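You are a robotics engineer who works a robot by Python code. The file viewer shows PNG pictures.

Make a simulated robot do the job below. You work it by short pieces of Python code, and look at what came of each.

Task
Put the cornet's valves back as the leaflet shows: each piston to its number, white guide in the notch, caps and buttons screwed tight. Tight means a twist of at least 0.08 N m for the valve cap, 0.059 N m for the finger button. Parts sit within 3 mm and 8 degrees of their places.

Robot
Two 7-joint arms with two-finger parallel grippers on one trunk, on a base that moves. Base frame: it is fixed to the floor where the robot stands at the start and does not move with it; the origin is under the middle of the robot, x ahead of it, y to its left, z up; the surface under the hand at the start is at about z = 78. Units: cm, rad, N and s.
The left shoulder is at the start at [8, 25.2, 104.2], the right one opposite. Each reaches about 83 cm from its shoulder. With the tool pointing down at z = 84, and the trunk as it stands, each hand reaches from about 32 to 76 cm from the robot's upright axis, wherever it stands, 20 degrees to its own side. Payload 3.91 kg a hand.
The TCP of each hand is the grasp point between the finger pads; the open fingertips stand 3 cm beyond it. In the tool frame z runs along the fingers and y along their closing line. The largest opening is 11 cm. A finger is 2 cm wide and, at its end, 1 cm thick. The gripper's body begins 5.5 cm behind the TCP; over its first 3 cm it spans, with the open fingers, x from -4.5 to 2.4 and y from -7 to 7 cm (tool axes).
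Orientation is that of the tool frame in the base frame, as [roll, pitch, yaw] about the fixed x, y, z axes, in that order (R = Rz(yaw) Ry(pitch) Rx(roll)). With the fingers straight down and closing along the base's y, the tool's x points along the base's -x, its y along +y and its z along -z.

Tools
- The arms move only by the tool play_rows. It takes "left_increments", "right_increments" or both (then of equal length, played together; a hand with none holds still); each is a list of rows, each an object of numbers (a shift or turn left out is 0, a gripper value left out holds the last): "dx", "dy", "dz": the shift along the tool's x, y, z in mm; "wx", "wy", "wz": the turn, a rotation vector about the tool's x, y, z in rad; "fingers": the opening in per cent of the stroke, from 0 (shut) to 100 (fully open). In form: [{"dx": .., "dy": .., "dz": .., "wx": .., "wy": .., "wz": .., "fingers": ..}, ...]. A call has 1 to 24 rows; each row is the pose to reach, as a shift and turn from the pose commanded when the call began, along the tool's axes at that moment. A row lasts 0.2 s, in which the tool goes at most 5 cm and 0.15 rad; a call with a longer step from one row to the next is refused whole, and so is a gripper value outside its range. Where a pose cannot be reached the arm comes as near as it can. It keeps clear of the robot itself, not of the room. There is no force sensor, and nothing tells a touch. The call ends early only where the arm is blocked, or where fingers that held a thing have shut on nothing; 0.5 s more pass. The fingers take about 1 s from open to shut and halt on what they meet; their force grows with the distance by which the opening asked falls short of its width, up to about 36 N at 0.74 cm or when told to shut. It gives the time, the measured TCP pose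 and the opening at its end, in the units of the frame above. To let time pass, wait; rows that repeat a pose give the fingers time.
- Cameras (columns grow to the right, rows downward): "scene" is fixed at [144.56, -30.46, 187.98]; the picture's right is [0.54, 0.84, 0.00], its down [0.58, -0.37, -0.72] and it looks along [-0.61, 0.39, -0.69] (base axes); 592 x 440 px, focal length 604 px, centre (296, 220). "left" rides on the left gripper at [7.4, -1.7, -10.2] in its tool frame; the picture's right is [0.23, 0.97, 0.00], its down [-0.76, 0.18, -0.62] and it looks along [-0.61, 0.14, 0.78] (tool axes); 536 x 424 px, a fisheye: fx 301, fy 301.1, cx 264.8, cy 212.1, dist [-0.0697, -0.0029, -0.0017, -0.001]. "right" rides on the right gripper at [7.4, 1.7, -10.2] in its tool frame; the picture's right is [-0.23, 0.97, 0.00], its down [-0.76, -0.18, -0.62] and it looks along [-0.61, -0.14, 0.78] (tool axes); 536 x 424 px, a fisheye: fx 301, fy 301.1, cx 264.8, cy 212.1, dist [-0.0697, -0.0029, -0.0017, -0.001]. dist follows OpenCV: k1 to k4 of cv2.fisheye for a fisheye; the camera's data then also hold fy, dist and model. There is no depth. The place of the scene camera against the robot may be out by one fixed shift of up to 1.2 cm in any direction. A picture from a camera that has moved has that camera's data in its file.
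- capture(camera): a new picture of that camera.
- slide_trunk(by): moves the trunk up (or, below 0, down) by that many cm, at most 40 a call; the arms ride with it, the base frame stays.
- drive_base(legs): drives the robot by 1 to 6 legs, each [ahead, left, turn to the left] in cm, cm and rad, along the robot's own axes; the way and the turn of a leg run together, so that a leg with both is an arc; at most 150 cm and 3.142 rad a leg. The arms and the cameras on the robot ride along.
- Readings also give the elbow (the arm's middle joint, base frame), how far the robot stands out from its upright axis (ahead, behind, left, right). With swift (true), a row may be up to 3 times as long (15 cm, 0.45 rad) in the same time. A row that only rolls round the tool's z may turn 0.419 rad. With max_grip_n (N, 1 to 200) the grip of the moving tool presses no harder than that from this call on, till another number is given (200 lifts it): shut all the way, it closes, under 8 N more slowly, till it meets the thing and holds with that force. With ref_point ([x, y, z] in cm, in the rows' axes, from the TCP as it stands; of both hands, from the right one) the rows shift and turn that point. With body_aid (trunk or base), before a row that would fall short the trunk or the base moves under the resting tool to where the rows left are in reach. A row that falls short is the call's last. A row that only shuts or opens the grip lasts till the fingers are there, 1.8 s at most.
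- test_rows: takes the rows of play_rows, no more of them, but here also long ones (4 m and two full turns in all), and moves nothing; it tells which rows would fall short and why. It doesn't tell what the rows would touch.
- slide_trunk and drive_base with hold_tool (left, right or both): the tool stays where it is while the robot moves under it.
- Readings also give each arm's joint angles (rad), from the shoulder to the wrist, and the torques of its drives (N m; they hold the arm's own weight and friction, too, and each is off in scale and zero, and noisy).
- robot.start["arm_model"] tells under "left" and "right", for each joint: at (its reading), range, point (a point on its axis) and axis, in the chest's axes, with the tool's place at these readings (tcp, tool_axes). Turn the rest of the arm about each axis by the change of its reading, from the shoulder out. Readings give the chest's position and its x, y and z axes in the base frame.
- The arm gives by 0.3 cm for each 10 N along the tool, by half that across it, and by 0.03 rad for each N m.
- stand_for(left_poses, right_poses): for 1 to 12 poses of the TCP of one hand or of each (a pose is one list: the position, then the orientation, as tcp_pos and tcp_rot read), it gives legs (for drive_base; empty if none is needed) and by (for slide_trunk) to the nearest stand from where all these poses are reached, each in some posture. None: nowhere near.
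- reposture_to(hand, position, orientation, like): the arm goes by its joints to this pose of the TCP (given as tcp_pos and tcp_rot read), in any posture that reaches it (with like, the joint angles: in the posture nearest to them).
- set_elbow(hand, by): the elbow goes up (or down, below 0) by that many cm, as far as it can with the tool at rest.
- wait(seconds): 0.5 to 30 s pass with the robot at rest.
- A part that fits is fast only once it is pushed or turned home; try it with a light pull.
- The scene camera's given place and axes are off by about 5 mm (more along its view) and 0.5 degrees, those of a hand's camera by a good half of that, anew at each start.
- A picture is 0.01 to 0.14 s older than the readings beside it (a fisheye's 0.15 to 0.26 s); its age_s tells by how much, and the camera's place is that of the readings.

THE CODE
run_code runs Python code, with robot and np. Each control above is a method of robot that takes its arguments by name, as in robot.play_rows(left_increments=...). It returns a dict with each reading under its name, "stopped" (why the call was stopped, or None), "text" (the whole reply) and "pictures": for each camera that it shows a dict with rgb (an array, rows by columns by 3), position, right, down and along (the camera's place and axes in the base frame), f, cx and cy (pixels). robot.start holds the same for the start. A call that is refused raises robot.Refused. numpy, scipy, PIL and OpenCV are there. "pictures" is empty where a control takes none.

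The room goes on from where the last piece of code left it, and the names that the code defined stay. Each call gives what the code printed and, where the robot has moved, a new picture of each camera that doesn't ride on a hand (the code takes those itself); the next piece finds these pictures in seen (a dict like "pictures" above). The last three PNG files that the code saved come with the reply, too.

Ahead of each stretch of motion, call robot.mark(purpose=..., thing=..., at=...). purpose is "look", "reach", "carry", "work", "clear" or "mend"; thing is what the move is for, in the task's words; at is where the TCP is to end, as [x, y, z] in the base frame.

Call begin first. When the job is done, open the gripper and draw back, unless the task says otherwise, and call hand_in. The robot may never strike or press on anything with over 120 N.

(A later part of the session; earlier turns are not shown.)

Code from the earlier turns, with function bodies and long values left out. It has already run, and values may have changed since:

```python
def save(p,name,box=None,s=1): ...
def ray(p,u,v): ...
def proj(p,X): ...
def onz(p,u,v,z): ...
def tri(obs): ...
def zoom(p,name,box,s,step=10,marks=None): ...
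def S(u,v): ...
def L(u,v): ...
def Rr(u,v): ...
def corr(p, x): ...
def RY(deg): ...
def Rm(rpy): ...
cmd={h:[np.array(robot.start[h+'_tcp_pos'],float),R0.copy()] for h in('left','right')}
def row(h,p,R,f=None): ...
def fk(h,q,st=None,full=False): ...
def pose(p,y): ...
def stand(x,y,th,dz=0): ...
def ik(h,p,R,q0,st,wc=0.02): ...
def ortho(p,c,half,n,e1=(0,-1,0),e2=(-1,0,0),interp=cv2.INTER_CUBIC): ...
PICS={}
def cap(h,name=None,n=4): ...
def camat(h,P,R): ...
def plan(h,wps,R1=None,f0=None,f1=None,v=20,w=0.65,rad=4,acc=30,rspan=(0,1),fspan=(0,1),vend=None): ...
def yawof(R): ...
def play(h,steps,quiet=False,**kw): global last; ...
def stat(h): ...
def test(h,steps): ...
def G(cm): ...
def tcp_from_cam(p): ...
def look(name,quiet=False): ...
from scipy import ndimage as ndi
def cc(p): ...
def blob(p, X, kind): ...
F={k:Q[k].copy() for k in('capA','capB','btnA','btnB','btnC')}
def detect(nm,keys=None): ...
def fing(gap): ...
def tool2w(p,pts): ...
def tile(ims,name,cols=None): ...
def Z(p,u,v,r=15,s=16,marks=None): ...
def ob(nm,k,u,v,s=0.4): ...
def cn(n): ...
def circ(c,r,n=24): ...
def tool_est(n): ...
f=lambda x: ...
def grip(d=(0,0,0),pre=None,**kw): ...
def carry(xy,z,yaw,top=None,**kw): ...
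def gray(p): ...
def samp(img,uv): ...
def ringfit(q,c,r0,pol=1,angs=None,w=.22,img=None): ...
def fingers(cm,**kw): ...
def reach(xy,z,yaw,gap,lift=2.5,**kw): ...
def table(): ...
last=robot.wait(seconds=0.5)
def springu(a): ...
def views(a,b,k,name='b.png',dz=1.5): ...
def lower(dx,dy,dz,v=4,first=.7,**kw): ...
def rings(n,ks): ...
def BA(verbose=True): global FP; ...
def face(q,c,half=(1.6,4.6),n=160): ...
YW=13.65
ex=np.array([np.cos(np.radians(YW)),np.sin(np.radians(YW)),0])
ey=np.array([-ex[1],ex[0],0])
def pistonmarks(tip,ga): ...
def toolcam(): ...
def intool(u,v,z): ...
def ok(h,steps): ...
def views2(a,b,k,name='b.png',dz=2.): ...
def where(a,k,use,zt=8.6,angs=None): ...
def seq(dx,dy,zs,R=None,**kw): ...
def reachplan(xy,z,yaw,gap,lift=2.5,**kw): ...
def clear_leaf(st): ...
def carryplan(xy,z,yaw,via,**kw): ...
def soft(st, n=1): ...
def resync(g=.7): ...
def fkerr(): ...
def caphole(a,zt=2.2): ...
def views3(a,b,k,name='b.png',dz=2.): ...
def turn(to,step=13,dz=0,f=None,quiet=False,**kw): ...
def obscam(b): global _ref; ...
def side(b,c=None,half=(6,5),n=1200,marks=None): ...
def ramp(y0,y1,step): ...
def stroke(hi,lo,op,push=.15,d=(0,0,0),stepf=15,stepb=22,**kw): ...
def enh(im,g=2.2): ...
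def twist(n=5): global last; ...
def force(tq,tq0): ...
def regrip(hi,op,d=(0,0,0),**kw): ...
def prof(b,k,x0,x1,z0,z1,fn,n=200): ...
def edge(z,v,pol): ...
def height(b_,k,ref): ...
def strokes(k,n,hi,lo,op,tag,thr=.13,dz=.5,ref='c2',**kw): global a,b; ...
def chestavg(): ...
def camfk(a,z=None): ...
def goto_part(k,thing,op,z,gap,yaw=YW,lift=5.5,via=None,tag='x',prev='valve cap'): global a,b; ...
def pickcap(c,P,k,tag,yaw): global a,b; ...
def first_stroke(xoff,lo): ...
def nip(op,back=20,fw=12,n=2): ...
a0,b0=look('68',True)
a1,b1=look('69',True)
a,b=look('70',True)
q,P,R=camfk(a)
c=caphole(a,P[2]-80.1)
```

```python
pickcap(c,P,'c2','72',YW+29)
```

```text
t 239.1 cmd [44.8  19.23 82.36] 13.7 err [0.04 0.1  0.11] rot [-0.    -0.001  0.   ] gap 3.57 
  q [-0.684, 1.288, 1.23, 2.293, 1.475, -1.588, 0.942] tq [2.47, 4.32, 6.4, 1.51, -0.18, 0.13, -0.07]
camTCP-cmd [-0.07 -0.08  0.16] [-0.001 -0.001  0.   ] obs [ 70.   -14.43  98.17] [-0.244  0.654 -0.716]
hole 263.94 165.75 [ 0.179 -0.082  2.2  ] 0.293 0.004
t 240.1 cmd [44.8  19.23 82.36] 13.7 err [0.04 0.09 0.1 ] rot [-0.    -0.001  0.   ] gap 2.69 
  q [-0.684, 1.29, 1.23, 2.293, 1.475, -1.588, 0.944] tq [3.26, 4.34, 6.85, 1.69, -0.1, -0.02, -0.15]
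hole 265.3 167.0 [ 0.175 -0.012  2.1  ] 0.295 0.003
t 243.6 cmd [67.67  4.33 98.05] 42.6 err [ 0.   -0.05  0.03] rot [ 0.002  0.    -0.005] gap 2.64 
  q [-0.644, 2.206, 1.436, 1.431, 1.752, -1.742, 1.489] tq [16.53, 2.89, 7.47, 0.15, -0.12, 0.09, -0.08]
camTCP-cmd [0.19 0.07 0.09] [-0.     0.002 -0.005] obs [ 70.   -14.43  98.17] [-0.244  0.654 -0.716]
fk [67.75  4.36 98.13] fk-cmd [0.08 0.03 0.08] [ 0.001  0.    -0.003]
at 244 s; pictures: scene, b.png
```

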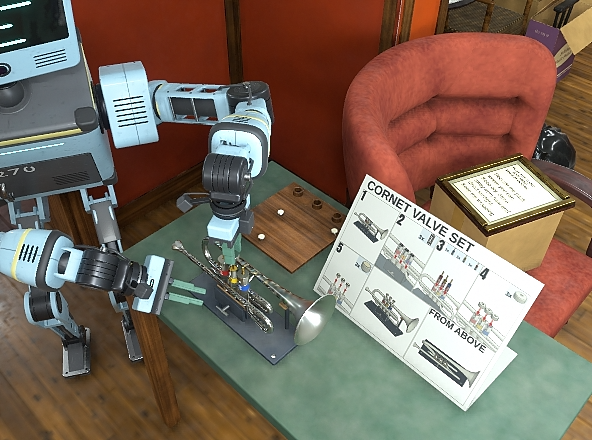

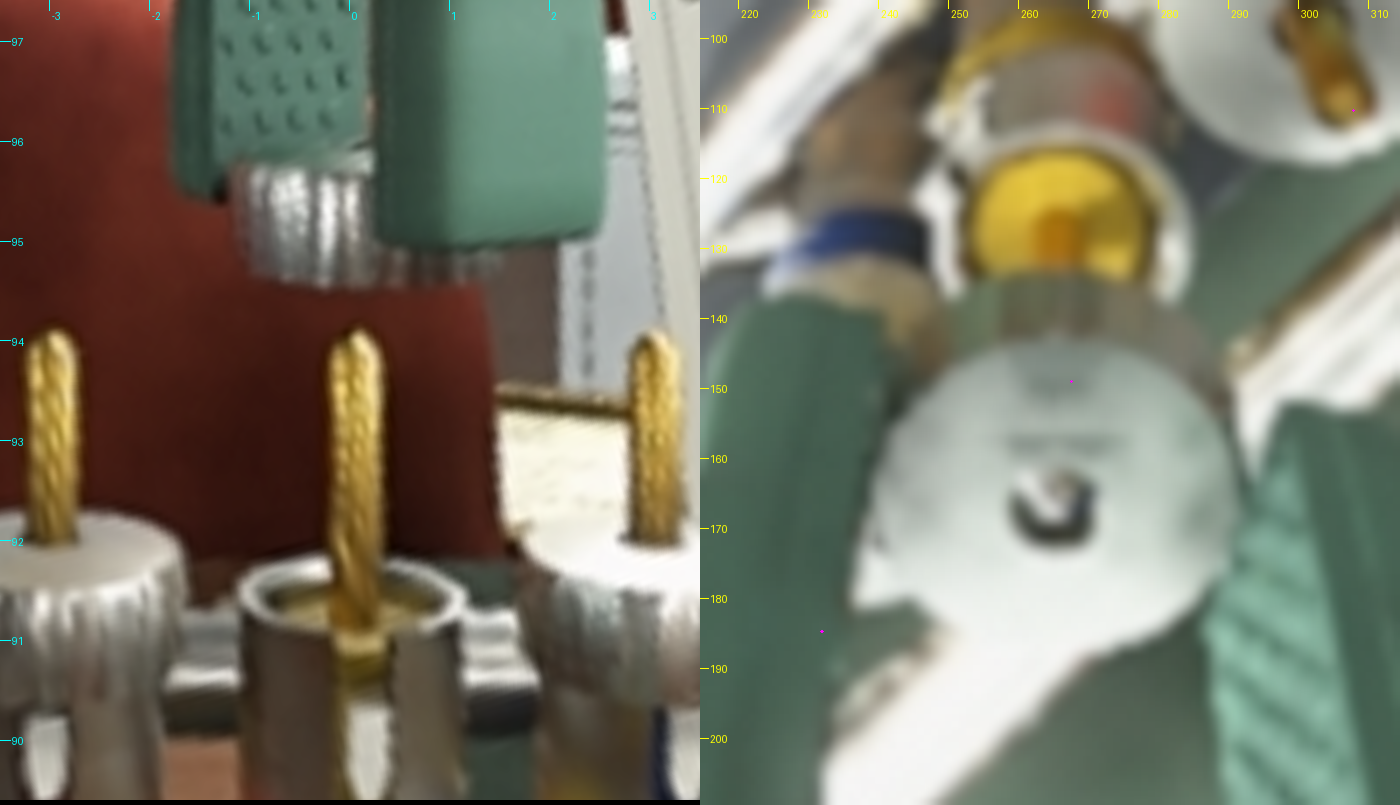

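```python
resync(.4)
seq(-.13,-.09,[.2,.55,.95,1.3,1.65,2.0,2.3,2.5,2.55],R=RY(YW+30))
a,b=look('73');fkerr();views3(a,b,'c2')
```

```text
t 245.5 cmd [67.56  4.21 95.5 ] 43.6 err [-0.03 -0.02  0.12] rot [ 0.003 -0.001  0.004] gap 2.64 
  q [-0.674, 2.19, 1.408, 1.47, 1.74, -1.686, 1.531] tq [16.5, 2.75, 7.22, -0.07, -0.06, 0.14, -0.14]
camTCP-cmd [-0.02 -0.13  0.12] [0.001 0.001 0.004] obs [ 70.   -14.43  98.16] [-0.244  0.654 -0.716]
fk [67.57  4.21 95.5 ] fk-cmd [ 0.01 -0.   -0.  ] [0.003 0.001 0.006]
at 246 s; pictures: scene, b.png
```

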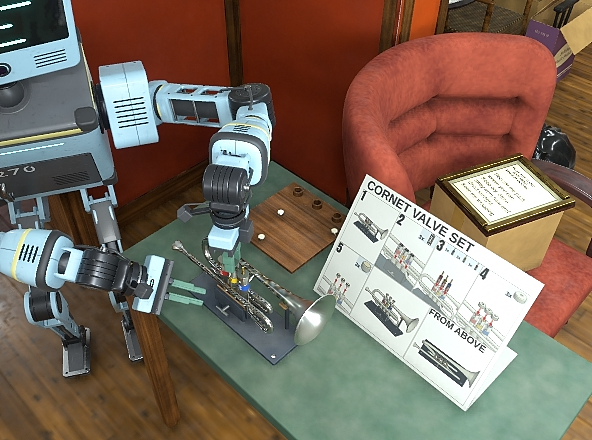

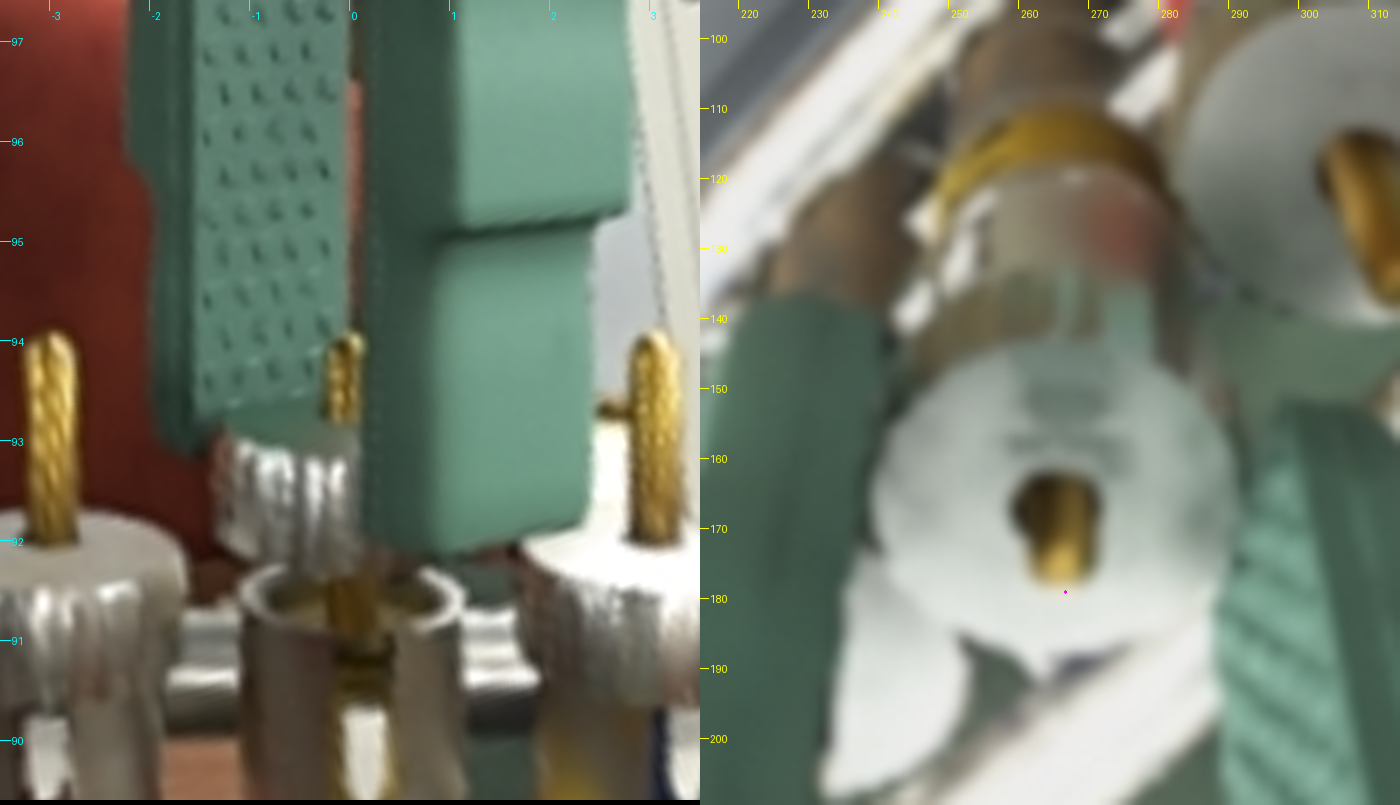

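```python
resync(.4);TQ1=np.array(last['left_joint torques'])
seq(.04,.06,[.25,.5,.75,.95,1.1,1.2],R=RY(YW+30))
print(force(last['left_joint torques'],TQ1)*100)
a,b=look('74');fkerr();views3(a,b,'c2',dz=1)
```

```text
t 246.9 cmd [67.59  4.28 94.3 ] 43.6 err [-0.08  0.03  0.2 ] rot [0.004 0.001 0.006] gap 2.66 
  q [-0.705, 2.183, 1.426, 1.478, 1.723, -1.677, 1.532] tq [14.94, 3.84, 6.64, -0.02, -0.08, 0.49, -0.14]
[ 1.258 -1.282 -3.091]
camTCP-cmd [-0.02  0.01  0.18] [0.002 0.002 0.005] obs [ 69.93 -14.42  98.22] [-0.243  0.654 -0.717]
fk [67.41  4.24 94.52] fk-cmd [-0.17 -0.04  0.22] [0.003 0.002 0.005]
at 247 s; pictures: scene, b.png
```

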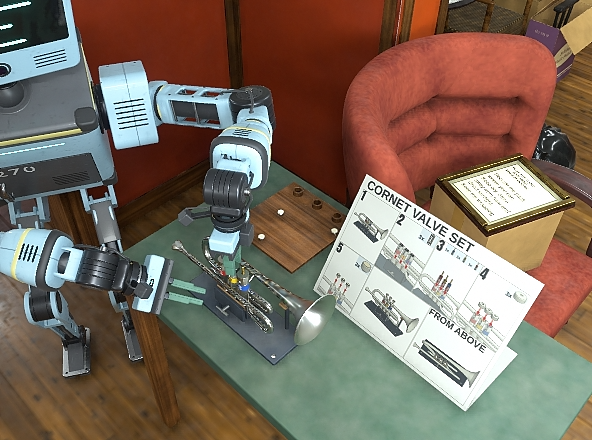

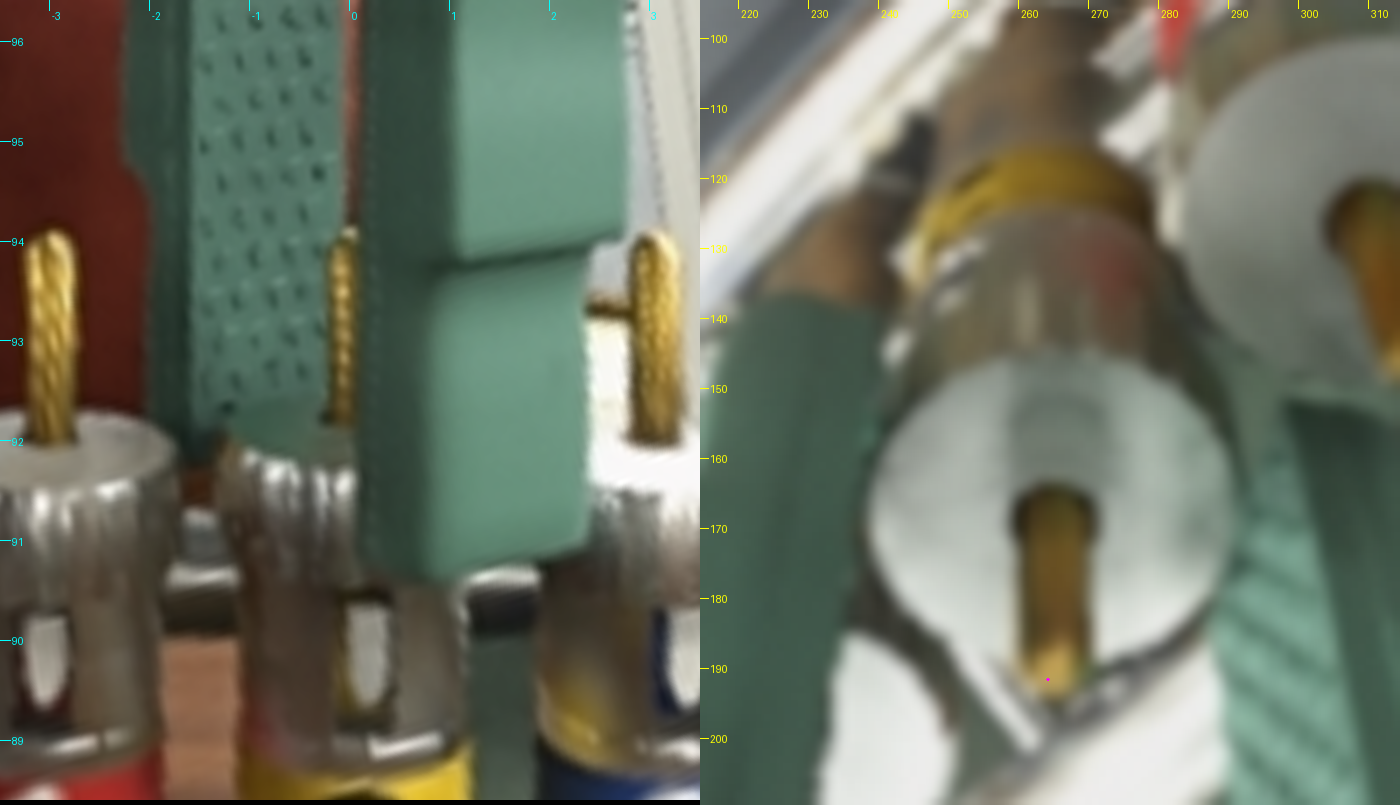

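```python
robot.mark(purpose='work',thing='valve cap',at=cmd['left'][0].round(1).tolist())
resync(.4)
d=first_stroke(.05,YW-32);a,b=look('75',True);height(b,'c2','c3')
strokes('c2',1,YW+32,YW-32,3.3,'76',d=d,push=.15,ref='c3')
strokes('c2',5,YW+32,YW-32,3.3,'77',d=(0,0,-.01),push=.06,ref='c3')
```

```text
t 249.2 cmd [67.6   4.23 94.3 ] -18.4 err [-0.1   0.1   0.16] rot [-0.002 -0.002 -0.001] gap 2.66 
  q [-0.726, 2.176, 1.463, 1.484, 1.71, -1.686, 0.447] tq [15.49, 3.66, 6.88, -0.07, -0.05, 0.45, -0.22]
  h 91.793 3.099 -2.116
t 253.2 twist 0.02 gap 2.66 fk-cmd [-0.05  0.08  0.27] [ 0.002 -0.003 -0.001] q [-0.747, 2.176, 1.482, 1.485, 1.696, -1.693, 0.45] tq [15.42, 4.07, 6.74, 0.19, -0.01, 0.62, -0.16]
  h 91.711 3.071 -2.405
t 257.3 twist -0.01 gap 2.58 fk-cmd [-0.05  0.    0.1 ] [-0.006 -0.006 -0.005] q [-0.724, 2.171, 1.449, 1.492, 1.712, -1.672, 0.445] tq [16.88, 4.11, 7.87, 0.32, 0.38, -0.03, -0.13]
  h 91.791 3.061 -2.35
t 261.5 twist 0.04 gap 2.59 fk-cmd [-0.08  0.02  0.09] [-0.003  0.     0.   ] q [-0.707, 2.176, 1.435, 1.485, 1.723, -1.677, 0.447] tq [16.57, 4.08, 7.27, -0.19, -0.1, 0.67, -0.18]
  h 91.792 3.089 -2.062
t 265.7 twist 0.02 gap 2.59 fk-cmd [-0.07  0.03  0.06] [0.001 0.001 0.001] q [-0.709, 2.178, 1.438, 1.485, 1.719, -1.681, 0.45] tq [16.67, 4.16, 7.54, 0.85, 0.22, 0.77, -0.16]
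  h 91.715 3.032 -2.295
t 269.7 twist -0.05 gap 2.59 fk-cmd [-0.07 -0.06  0.09] [-0.004 -0.001 -0.001] q [-0.723, 2.175, 1.454, 1.485, 1.714, -1.681, 0.447] tq [17.74, 4.27, 7.36, -0.07, -0.03, 0.59, -0.09]
  h 91.786 3.057 -2.372
t 273.8 twist -0.04 gap 2.59 fk-cmd [-0.1   0.11  0.02] [-0.004  0.002 -0.008] q [-0.721, 2.175, 1.456, 1.485, 1.716, -1.686, 0.44] tq [17.35, 4.33, 8.37, -0.42, -0.29, 1.0, -0.1]
  h 91.71 3.018 -2.205
at 274 s; pictures: scene, a.png
```

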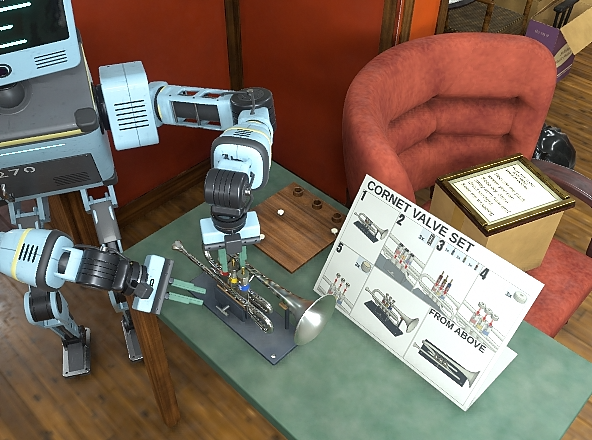

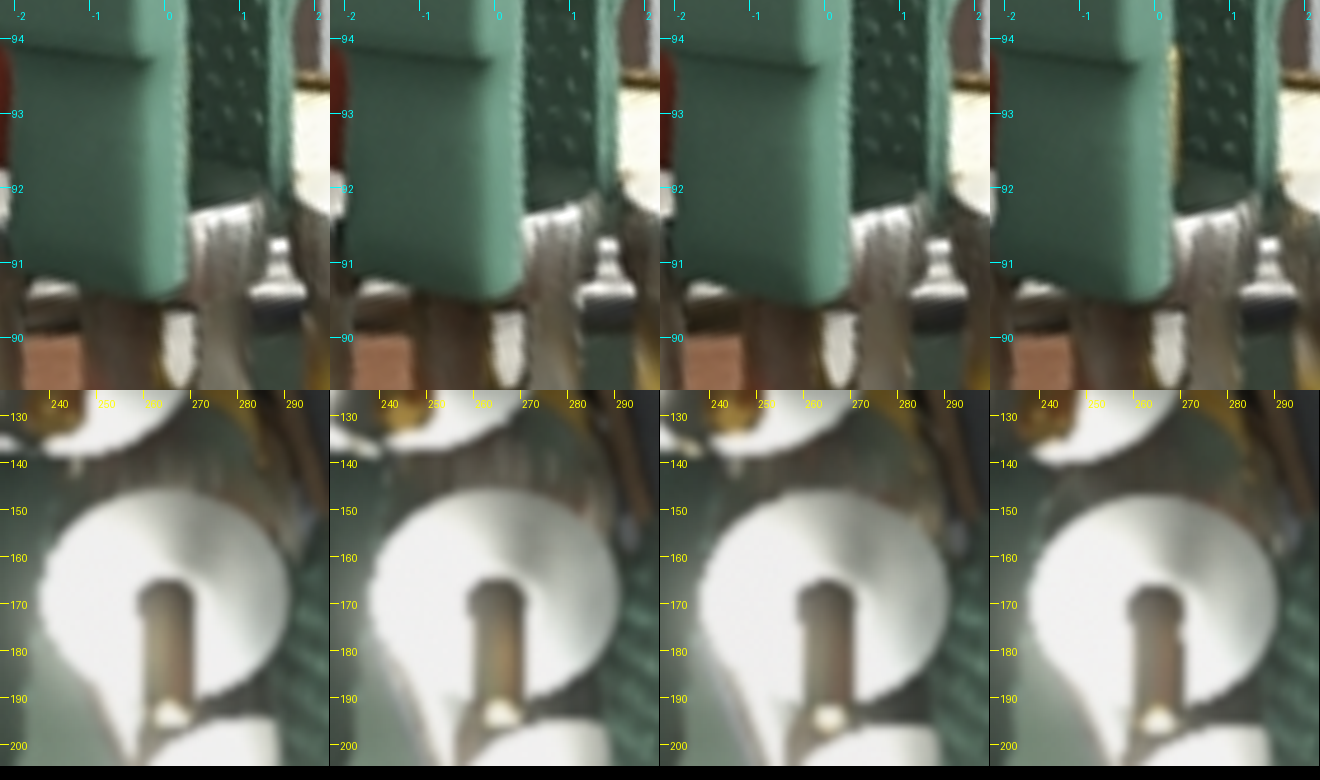

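```python
strokes('c2',1,YW+32,YW-32,3.3,'78',d=(-.07,.02,-.03),push=.04,ref='c3',max_grip_n=24)
strokes('c2',7,YW+32,YW-32,3.3,'79',d=(0,0,-.012),push=.04,ref='c3',thr=.105)
```

```text
t 277.6 twist 0.01 gap 2.58 fk-cmd [-0.    0.07  0.04] [-0.001  0.002 -0.001] q [-0.723, 2.176, 1.449, 1.485, 1.714, -1.681, 0.447] tq [17.43, 4.41, 7.7, 0.2, 0.24, 0.5, -0.15]
  h 91.713 3.001 -2.208
t 281.6 twist 0.08 gap 2.59 fk-cmd [-0.16  0.05  0.1 ] [-0.003 -0.001  0.   ] q [-0.709, 2.175, 1.435, 1.489, 1.721, -1.674, 0.45] tq [17.14, 4.4, 7.93, 0.11, 0.24, 0.52, -0.22]
  h 91.72 2.96 -2.49
t 285.3 twist 0.08 gap 2.64 fk-cmd [-0.17  0.07  0.1 ] [-0.004 -0.003 -0.009] q [-0.731, 2.171, 1.466, 1.492, 1.707, -1.684, 0.443] tq [16.85, 3.38, 7.98, -0.53, -0.3, 0.46, -0.22]
  h 91.713 3.01 -2.146
t 289.4 twist -0.06 gap 2.62 fk-cmd [-0.06  0.07  0.12] [-0.003 -0.001 -0.009] q [-0.735, 2.173, 1.471, 1.489, 1.705, -1.688, 0.442] tq [16.12, 2.88, 6.78, 0.99, 0.42, 0.15, -0.08]
  h 91.709 2.984 -2.161
t 293.4 twist 0.07 gap 2.6 fk-cmd [-0.21  0.04  0.07] [-0.001 -0.004 -0.003] q [-0.74, 2.171, 1.461, 1.494, 1.702, -1.676, 0.449] tq [15.14, 2.73, 6.84, 0.53, 0.43, 0.11, -0.2]
  h 91.712 2.965 -2.49
t 297.2 twist 0.08 gap 2.59 fk-cmd [ 0.02 -0.13  0.12] [ 0.    -0.004 -0.003] q [-0.735, 2.175, 1.45, 1.491, 1.705, -1.67, 0.449] tq [15.47, 3.64, 7.0, 1.2, 0.53, -0.05, -0.22]
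  h 91.632 2.905 -2.52
t 301.2 twist 0.10 gap 2.57 fk-cmd [-0.09 -0.03  0.03] [-0.001  0.     0.001] q [-0.702, 2.175, 1.419, 1.489, 1.726, -1.667, 0.449] tq [17.74, 3.31, 7.88, -0.51, -0.14, 0.46, -0.23]
  h 91.636 2.933 -2.196
t 304.8 twist 0.12 gap 2.63 fk-cmd [-0.03 -0.01  0.08] [-0.    -0.001 -0.001] q [-0.731, 2.175, 1.443, 1.489, 1.71, -1.669, 0.449] tq [16.82, 3.6, 7.63, 1.02, 0.35, 0.2, -0.26]
  h 91.633 2.889 -2.551
at 305 s; pictures: scene, a.png
```

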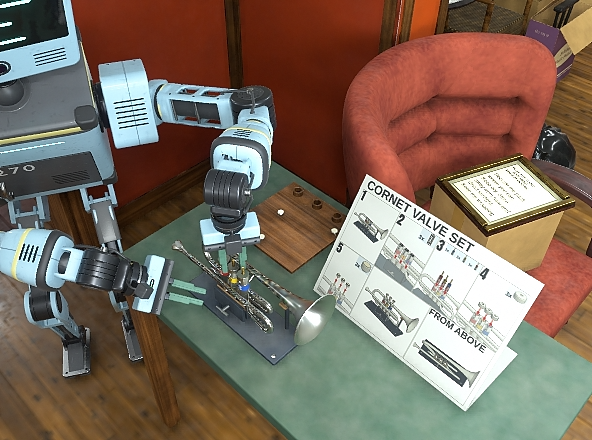

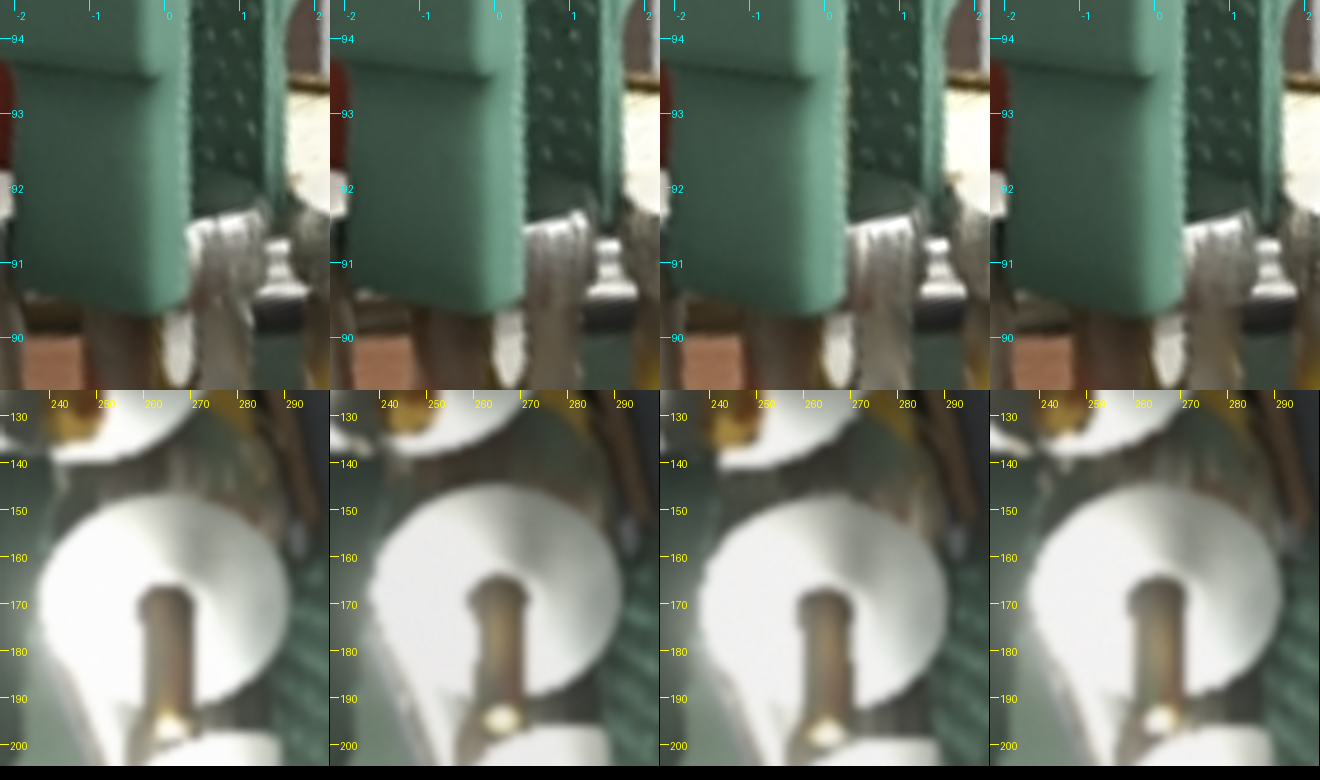

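```python
b0=b
play('left',[(cmd['left'][0],RY(YW-35),None)]);twist(2);a,b=look('80',True)
tile([side(x,F['c2']+[0,0,0]+.7*ex,(1.2,.8),720) for x in(PICS['R79_5'],b0,b)],'a.png',1)
```

```text
t 305.3 cmd [67.48  4.27 94.14] -21.4 err [-0.05  0.08  0.04] rot [ 0.001 -0.002  0.   ] gap 2.66 
  q [-0.73, 2.175, 1.44, 1.491, 1.71, -1.669, 0.4] tq [17.0, 2.31, 7.56, 0.31, 0.08, 0.18, -0.23]
twist [-0.05  0.04] mean -0.005 [16.65  2.63  7.74  0.14  0.08  0.07 -0.13]
at 306 s; pictures: scene, a.png
```

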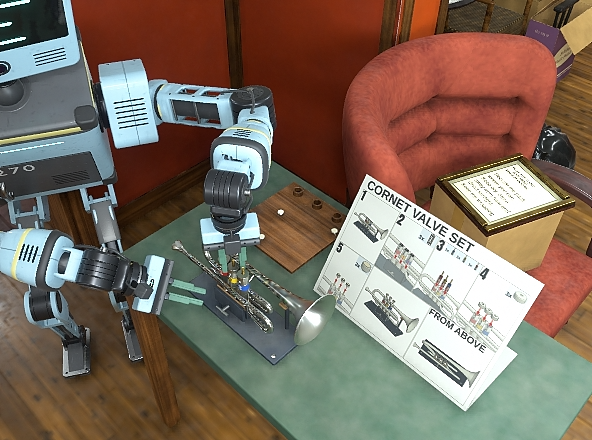

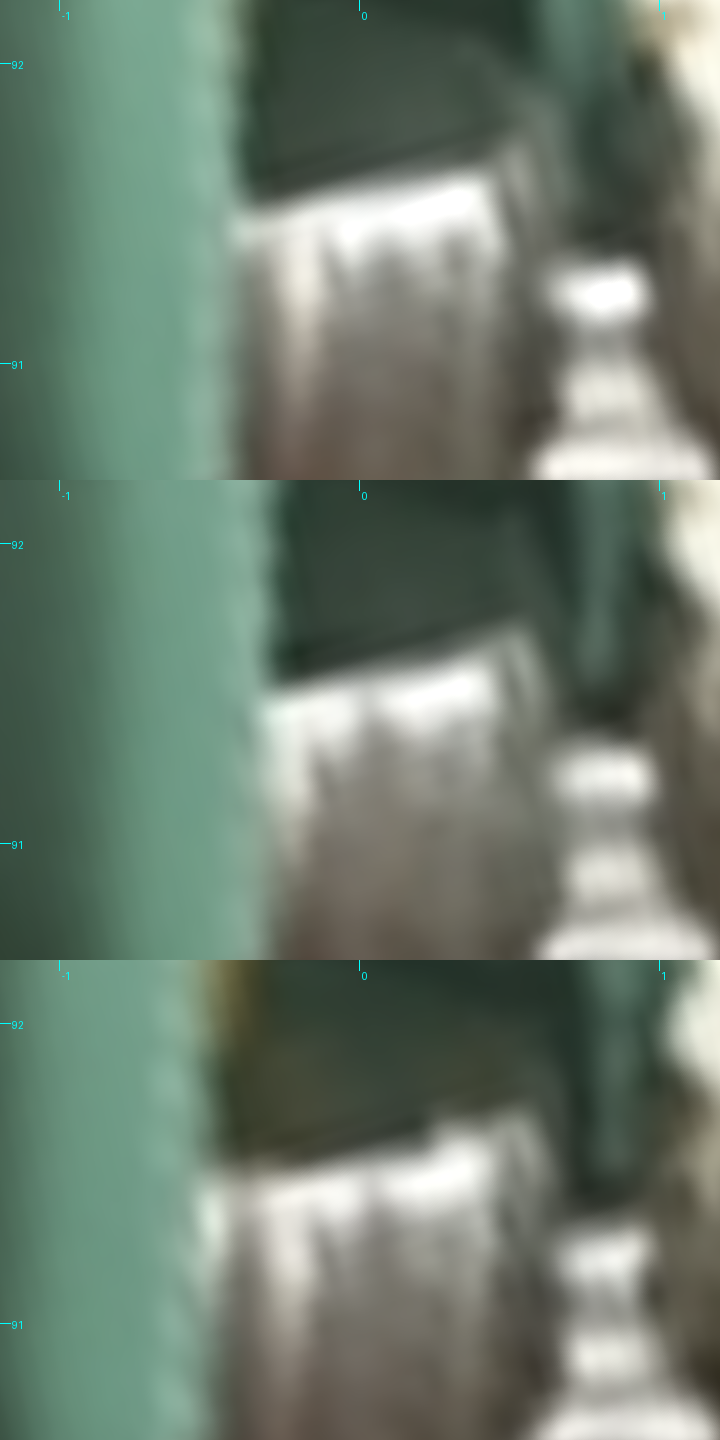

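```python
tw=nip(3.2,back=15,fw=7,n=1)
if tw<.12:
    play('left',[(cmd['left'][0],RY(YW-31.5),None)]);twist(1)
a,b=look('81',True)
tile([side(x,F['c2']+[0,0,0]+.7*ex,(1.2,.8),720) for x in(PICS['R80'],b)],'a.png',1)
```

```text
t 309.0 cmd [67.48  4.27 94.14] -13.4 err [-0.05  0.07  0.06] rot [ 0.002 -0.004  0.008] gap 2.6 
  q [-0.728, 2.175, 1.445, 1.491, 1.709, -1.672, 0.545] tq [15.94, 3.37, 7.26, 0.57, 0.34, 0.21, -0.31]
now 0.17
twist [0.28] mean 0.285 [15.28  3.62  7.16  0.99  0.43  0.29 -0.42]
at 310 s; pictures: scene, a.png
```

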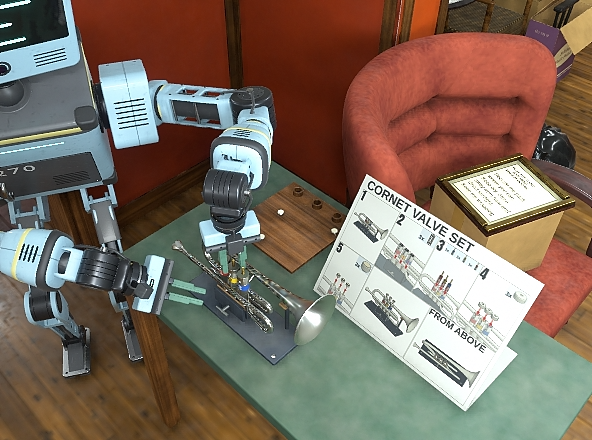

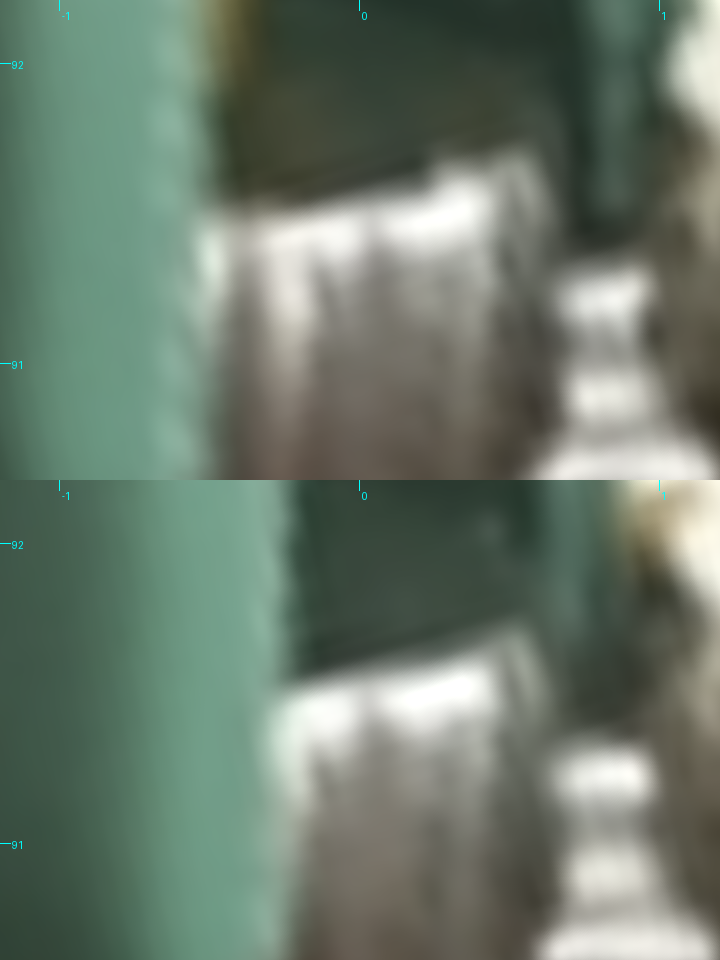

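```python
goto_part('btnB','finger button',3.3,84.6,3.2,tag='82')
def btnfit(a,zt):
    q=toolcam();q['rgb']=a['rgb'];g=a['rgb'][...,2].astype(np.float32)
    r=ndi.center_of_mass((g>130)*(np.hypot(*(np.mgrid[:424,:536]-proj(q,[0,0,zt])[::-1,None,None]))<28))
    c,r,e=ringfit(q,intool(r[1],r[0],zt),.82,pol=-1,angs=np.arange(0,360,6),w=.2,img=g)
    print('btn',proj(q,c).round(2),c,round(r,3),round(e,3));return c
q,P,R=camfk(a);c=btnfit(a,P[2]-80.1);print({k:F[k] for k in F if k[0]=='b'})
```

```text
t 310.5 cmd [67.48  4.27 94.14] -13.4 err [-0.09 -0.1   0.03] rot [ 0.001 -0.002 -0.004] gap 3.33 
  q [-0.728, 2.178, 1.445, 1.489, 1.709, -1.672, 0.536] tq [16.55, 2.31, 7.49, -0.22, -0.09, -0.04, -0.09]
leaf 16.3282328770514
t 313.6 cmd [52.82 19.14 84.6 ] 13.6 err [ 0.08 -0.13 -0.05] rot [-0.002 -0.004  0.002] gap 3.33 
  q [-0.684, 1.524, 1.239, 2.026, 1.548, -1.552, 0.902] tq [6.71, 4.5, 7.4, 1.26, -0.05, 0.03, -0.16]
camTCP-cmd [ 0.   -0.07 -0.08] [-0.003 -0.002  0.002] obs [ 70.   -14.43  98.17] [-0.244  0.654 -0.716]
[52.875 19.027 84.578]
btn [266.84 148.4 ] [0.024 0.121 4.478] 0.84 0.007
{'btnA': array([47.69 , 27.851, 80.088]), 'btnB': array([52.822, 19.138, 80.072]), 'btnC': array([60.595, 35.683, 80.042]), 'blueTip': array([43.01 , 36.084, 86.432])}
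at 314 s; pictures: scene, c.png, a.png
```

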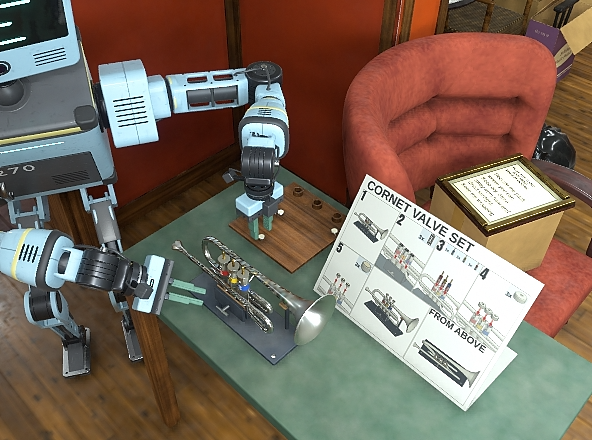

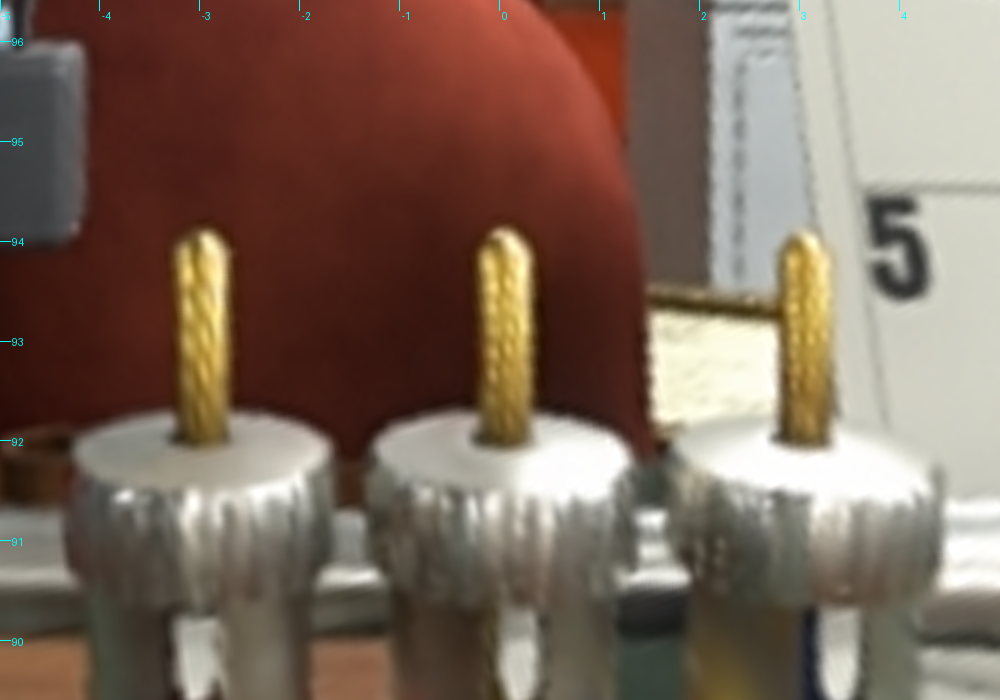

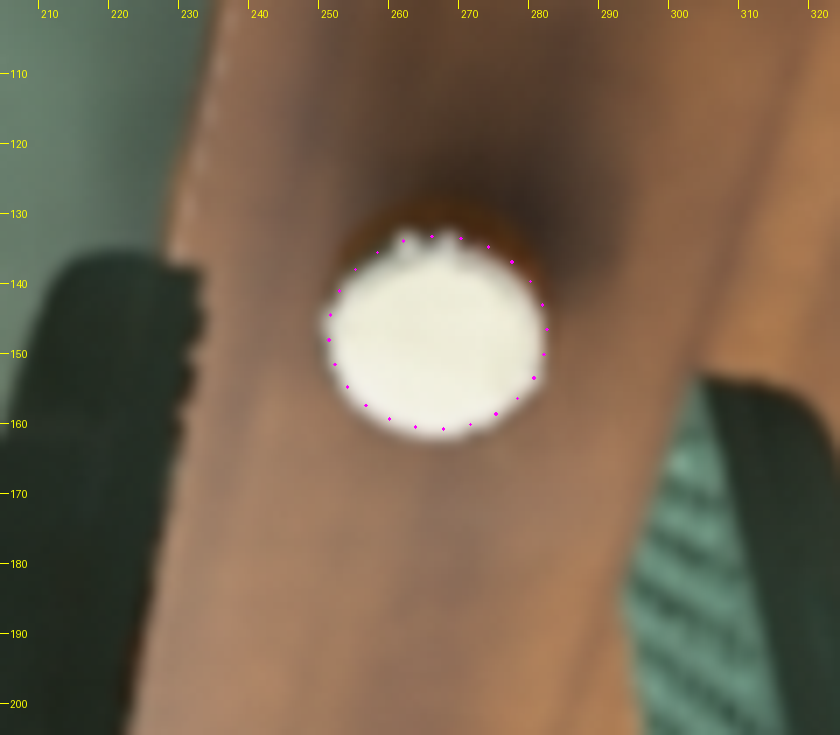

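```python
def pickbtn(c,P,k,tag,yaw,via=None,rspan=(.1,.9)):
    global a,b
    d=cmd['left'][1]@[c[0],c[1]-.03,0];resync(.4)
    play('left',soft(plan('left',[cmd['left'][0]+d+[0,0,82.33-P[2]]],RY(round(yawof(cmd['left'][1]),0)),v=6,acc=12,f1=G(2.7))))
    a,b=look(tag+'a');q,P,R=camfk(a);c=btnfit(a,P[2]-80.05);assert np.abs(c[:2]).max()<.3
    grip(max_grip_n=10);assert 1.4<last['left_finger_gap']<1.95
    a,b=look(tag+'b',True);c=btnfit(a,P[2]-80.1)
    xy=F[k][:2]-(RY(yaw)@[c[0],0,0])[:2]+[.0,-.04];p=cmd['left'][0]
    st=soft(plan('left',(via or [[p[0],p[1],96.5]])+[[*xy,100.6],[*xy,98.05]],RY(yaw),rad=[7]*len(via or [0])+[1.5],rspan=rspan,acc=22,w=.7));print('leaf',clear_leaf(st));assert ok('left',st) and clear_leaf(st)>2.5
    robot.mark(purpose='carry',thing='finger button',at=[*F[k][:2].round(1),97])
    play('left',st)
    a,b=look(tag);fkerr();views4(a,b,k)
def views4(a,b,k,name='b.png'):
    q,P,R=camfk(a)
    tile([side(b,F[k]+[0,0,3],(2.5,2.8),700),zoom(a,None,(205,95,345,210),6,marks=proj(q,[F[kk]+[0,0,2.72] for kk in('c1','c2','c3')]))],name)
pickbtn(c,P,'c3','83',YW+95)
```

```text
t 314.9 cmd [52.78 19.22 82.35] 14.0 err [-0.13 -0.1  -0.05] rot [-0.002 -0.004 -0.004] gap 2.71 
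  q [-0.709, 1.522, 1.192, 2.025, 1.517, -1.489, 0.902] tq [6.6, 3.47, 7.42, 1.16, -0.11, 0.01, -0.07]
camTCP-cmd [ 0.01 -0.1  -0.12] [-0.002 -0.    -0.003] obs [ 70.01 -14.43  98.17] [-0.244  0.654 -0.716]
btn [264.18 169.98] [-0.064 -0.011  2.252] 0.838 0.007
t 316.1 cmd [52.78 19.22 82.35] 14.0 err [-0.15 -0.09 -0.06] rot [-0.002 -0.004 -0.004] gap 1.65 
  q [-0.709, 1.522, 1.192, 2.025, 1.517, -1.487, 0.901] tq [7.25, 3.51, 7.14, 0.84, -0.02, 0.03, -0.07]
btn [264.55 171.51] [-0.115  0.019  2.202] 0.838 0.018
leaf 16.85817595506271
t 320.3 cmd [70.46  4.83 98.05] 108.6 err [-0.05  0.13 -0.17] rot [-0.006  0.002 -0.004] gap 1.65 
  q [-0.677, 2.265, 1.435, 1.281, 1.738, -1.73, 2.548] tq [17.75, 2.59, 7.22, 0.0, -0.06, 0.08, -0.15]
camTCP-cmd [-0.07  0.1  -0.15] [-0.006  0.003 -0.006] obs [ 70.   -14.42  98.18] [-0.244  0.654 -0.716]
fk [70.42  4.81 97.98] fk-cmd [-0.04 -0.02 -0.07] [-0.005  0.002 -0.003]
at 320 s; pictures: scene, b.png
```

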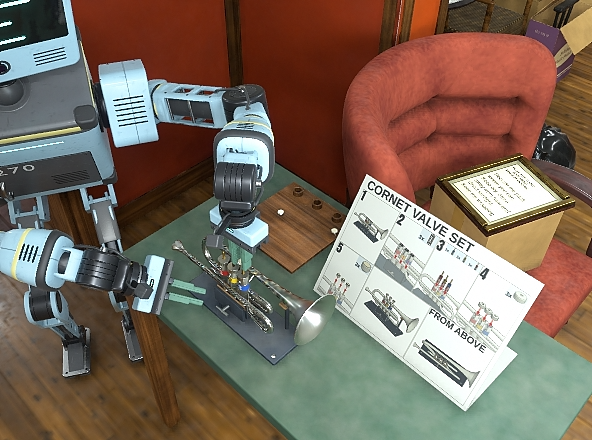

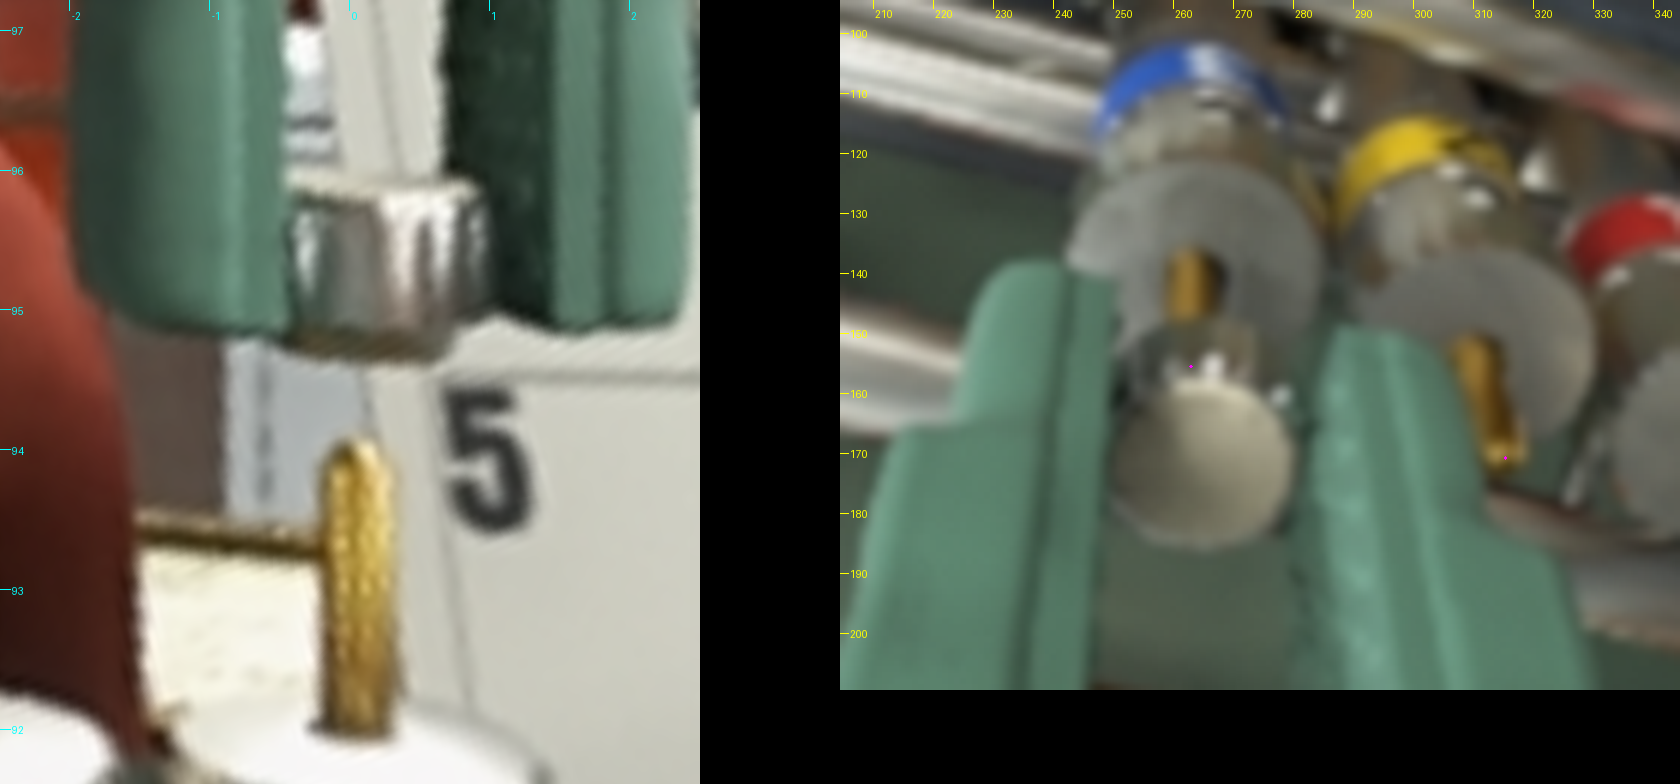

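```python
def btnoff(a,uvb,zb,uvs,dz,n):
    q,P,R=camfk(a);B=intool(*uvb,zb);S_=intool(*uvs,zb+dz)
    d=R@(S_-B)+3.0*n*ex;print('button in tool',B,'move x',round(d@ex,3),'y',round(d@ey,3));return d
btnoff(a,(264.5,171.5),2.15,(315,170.3),1.82,1)
btnoff(a,(264.5,171.5),2.15,(263.3,140.2),3.9,0)
zoom(a,'a.png',(240,120,335,195),12)
```

```text
button in tool [-0.085  0.01   2.15 ] move x 0.036 y 0.076
button in tool [-0.085  0.01   2.15 ] move x -0.002 y 0.143
at 320 s; pictures: a.png
```

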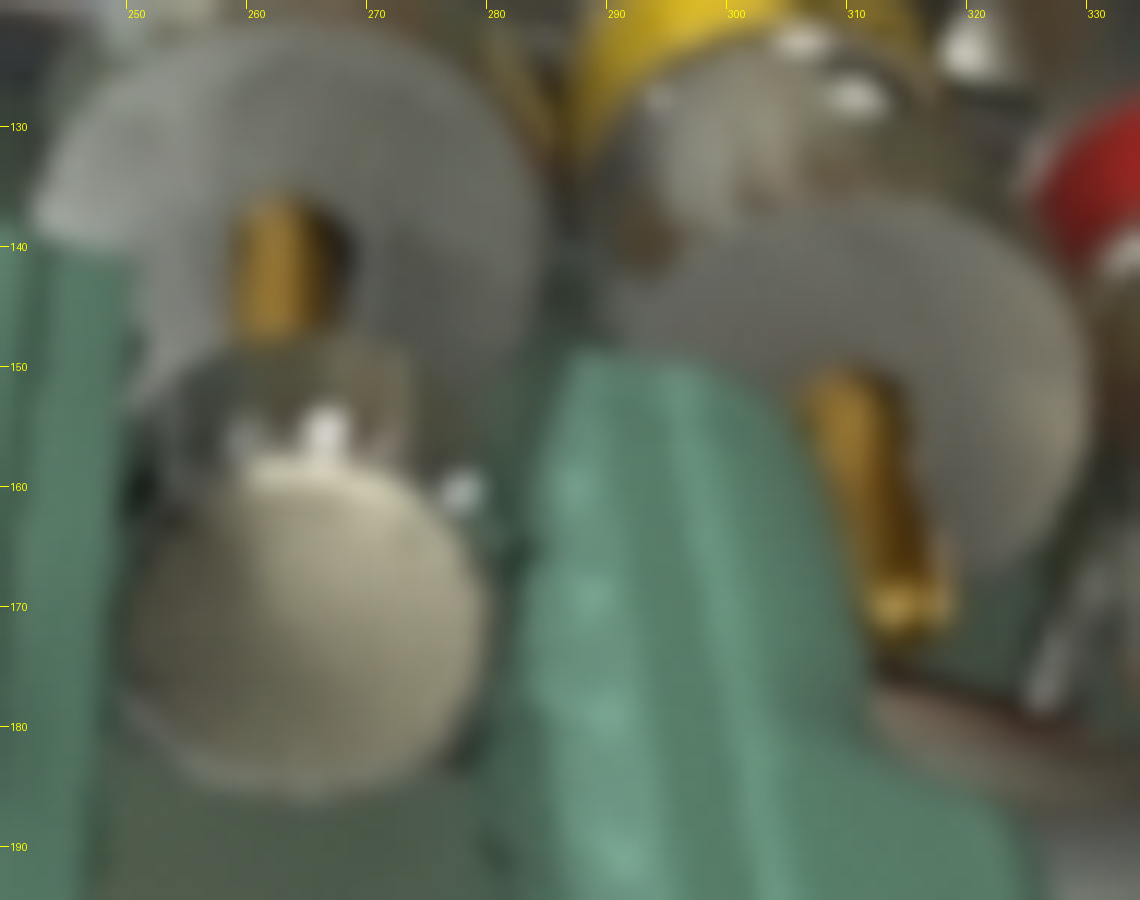

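```python
resync(.5);TQ1=np.array(last['left_joint torques'])
seq(0,.11,[.15,.4,.6,.8,.95,1.05],R=RY(YW+95))
print(force(last['left_joint torques'],TQ1)*100)
a,b=look('84');fkerr();views4(a,b,'c3')
```

```text
t 321.8 cmd [70.44  4.94 97.  ] 108.6 err [-0.01 -0.02 -0.04] rot [ 0.002 -0.002  0.004] gap 1.65 
  q [-0.688, 2.255, 1.422, 1.304, 1.73, -1.709, 2.566] tq [17.56, 2.62, 7.41, 0.02, 0.02, 0.03, -0.09]
[-0.394 -0.161  0.143]
camTCP-cmd [-0.04 -0.   -0.06] [ 0.002 -0.004  0.004] obs [ 70.01 -14.43  98.16] [-0.244  0.654 -0.716]
fk [70.32  4.88 96.85] fk-cmd [-0.12 -0.06 -0.15] [0.004 0.001 0.006]
at 322 s; pictures: scene, b.png
```

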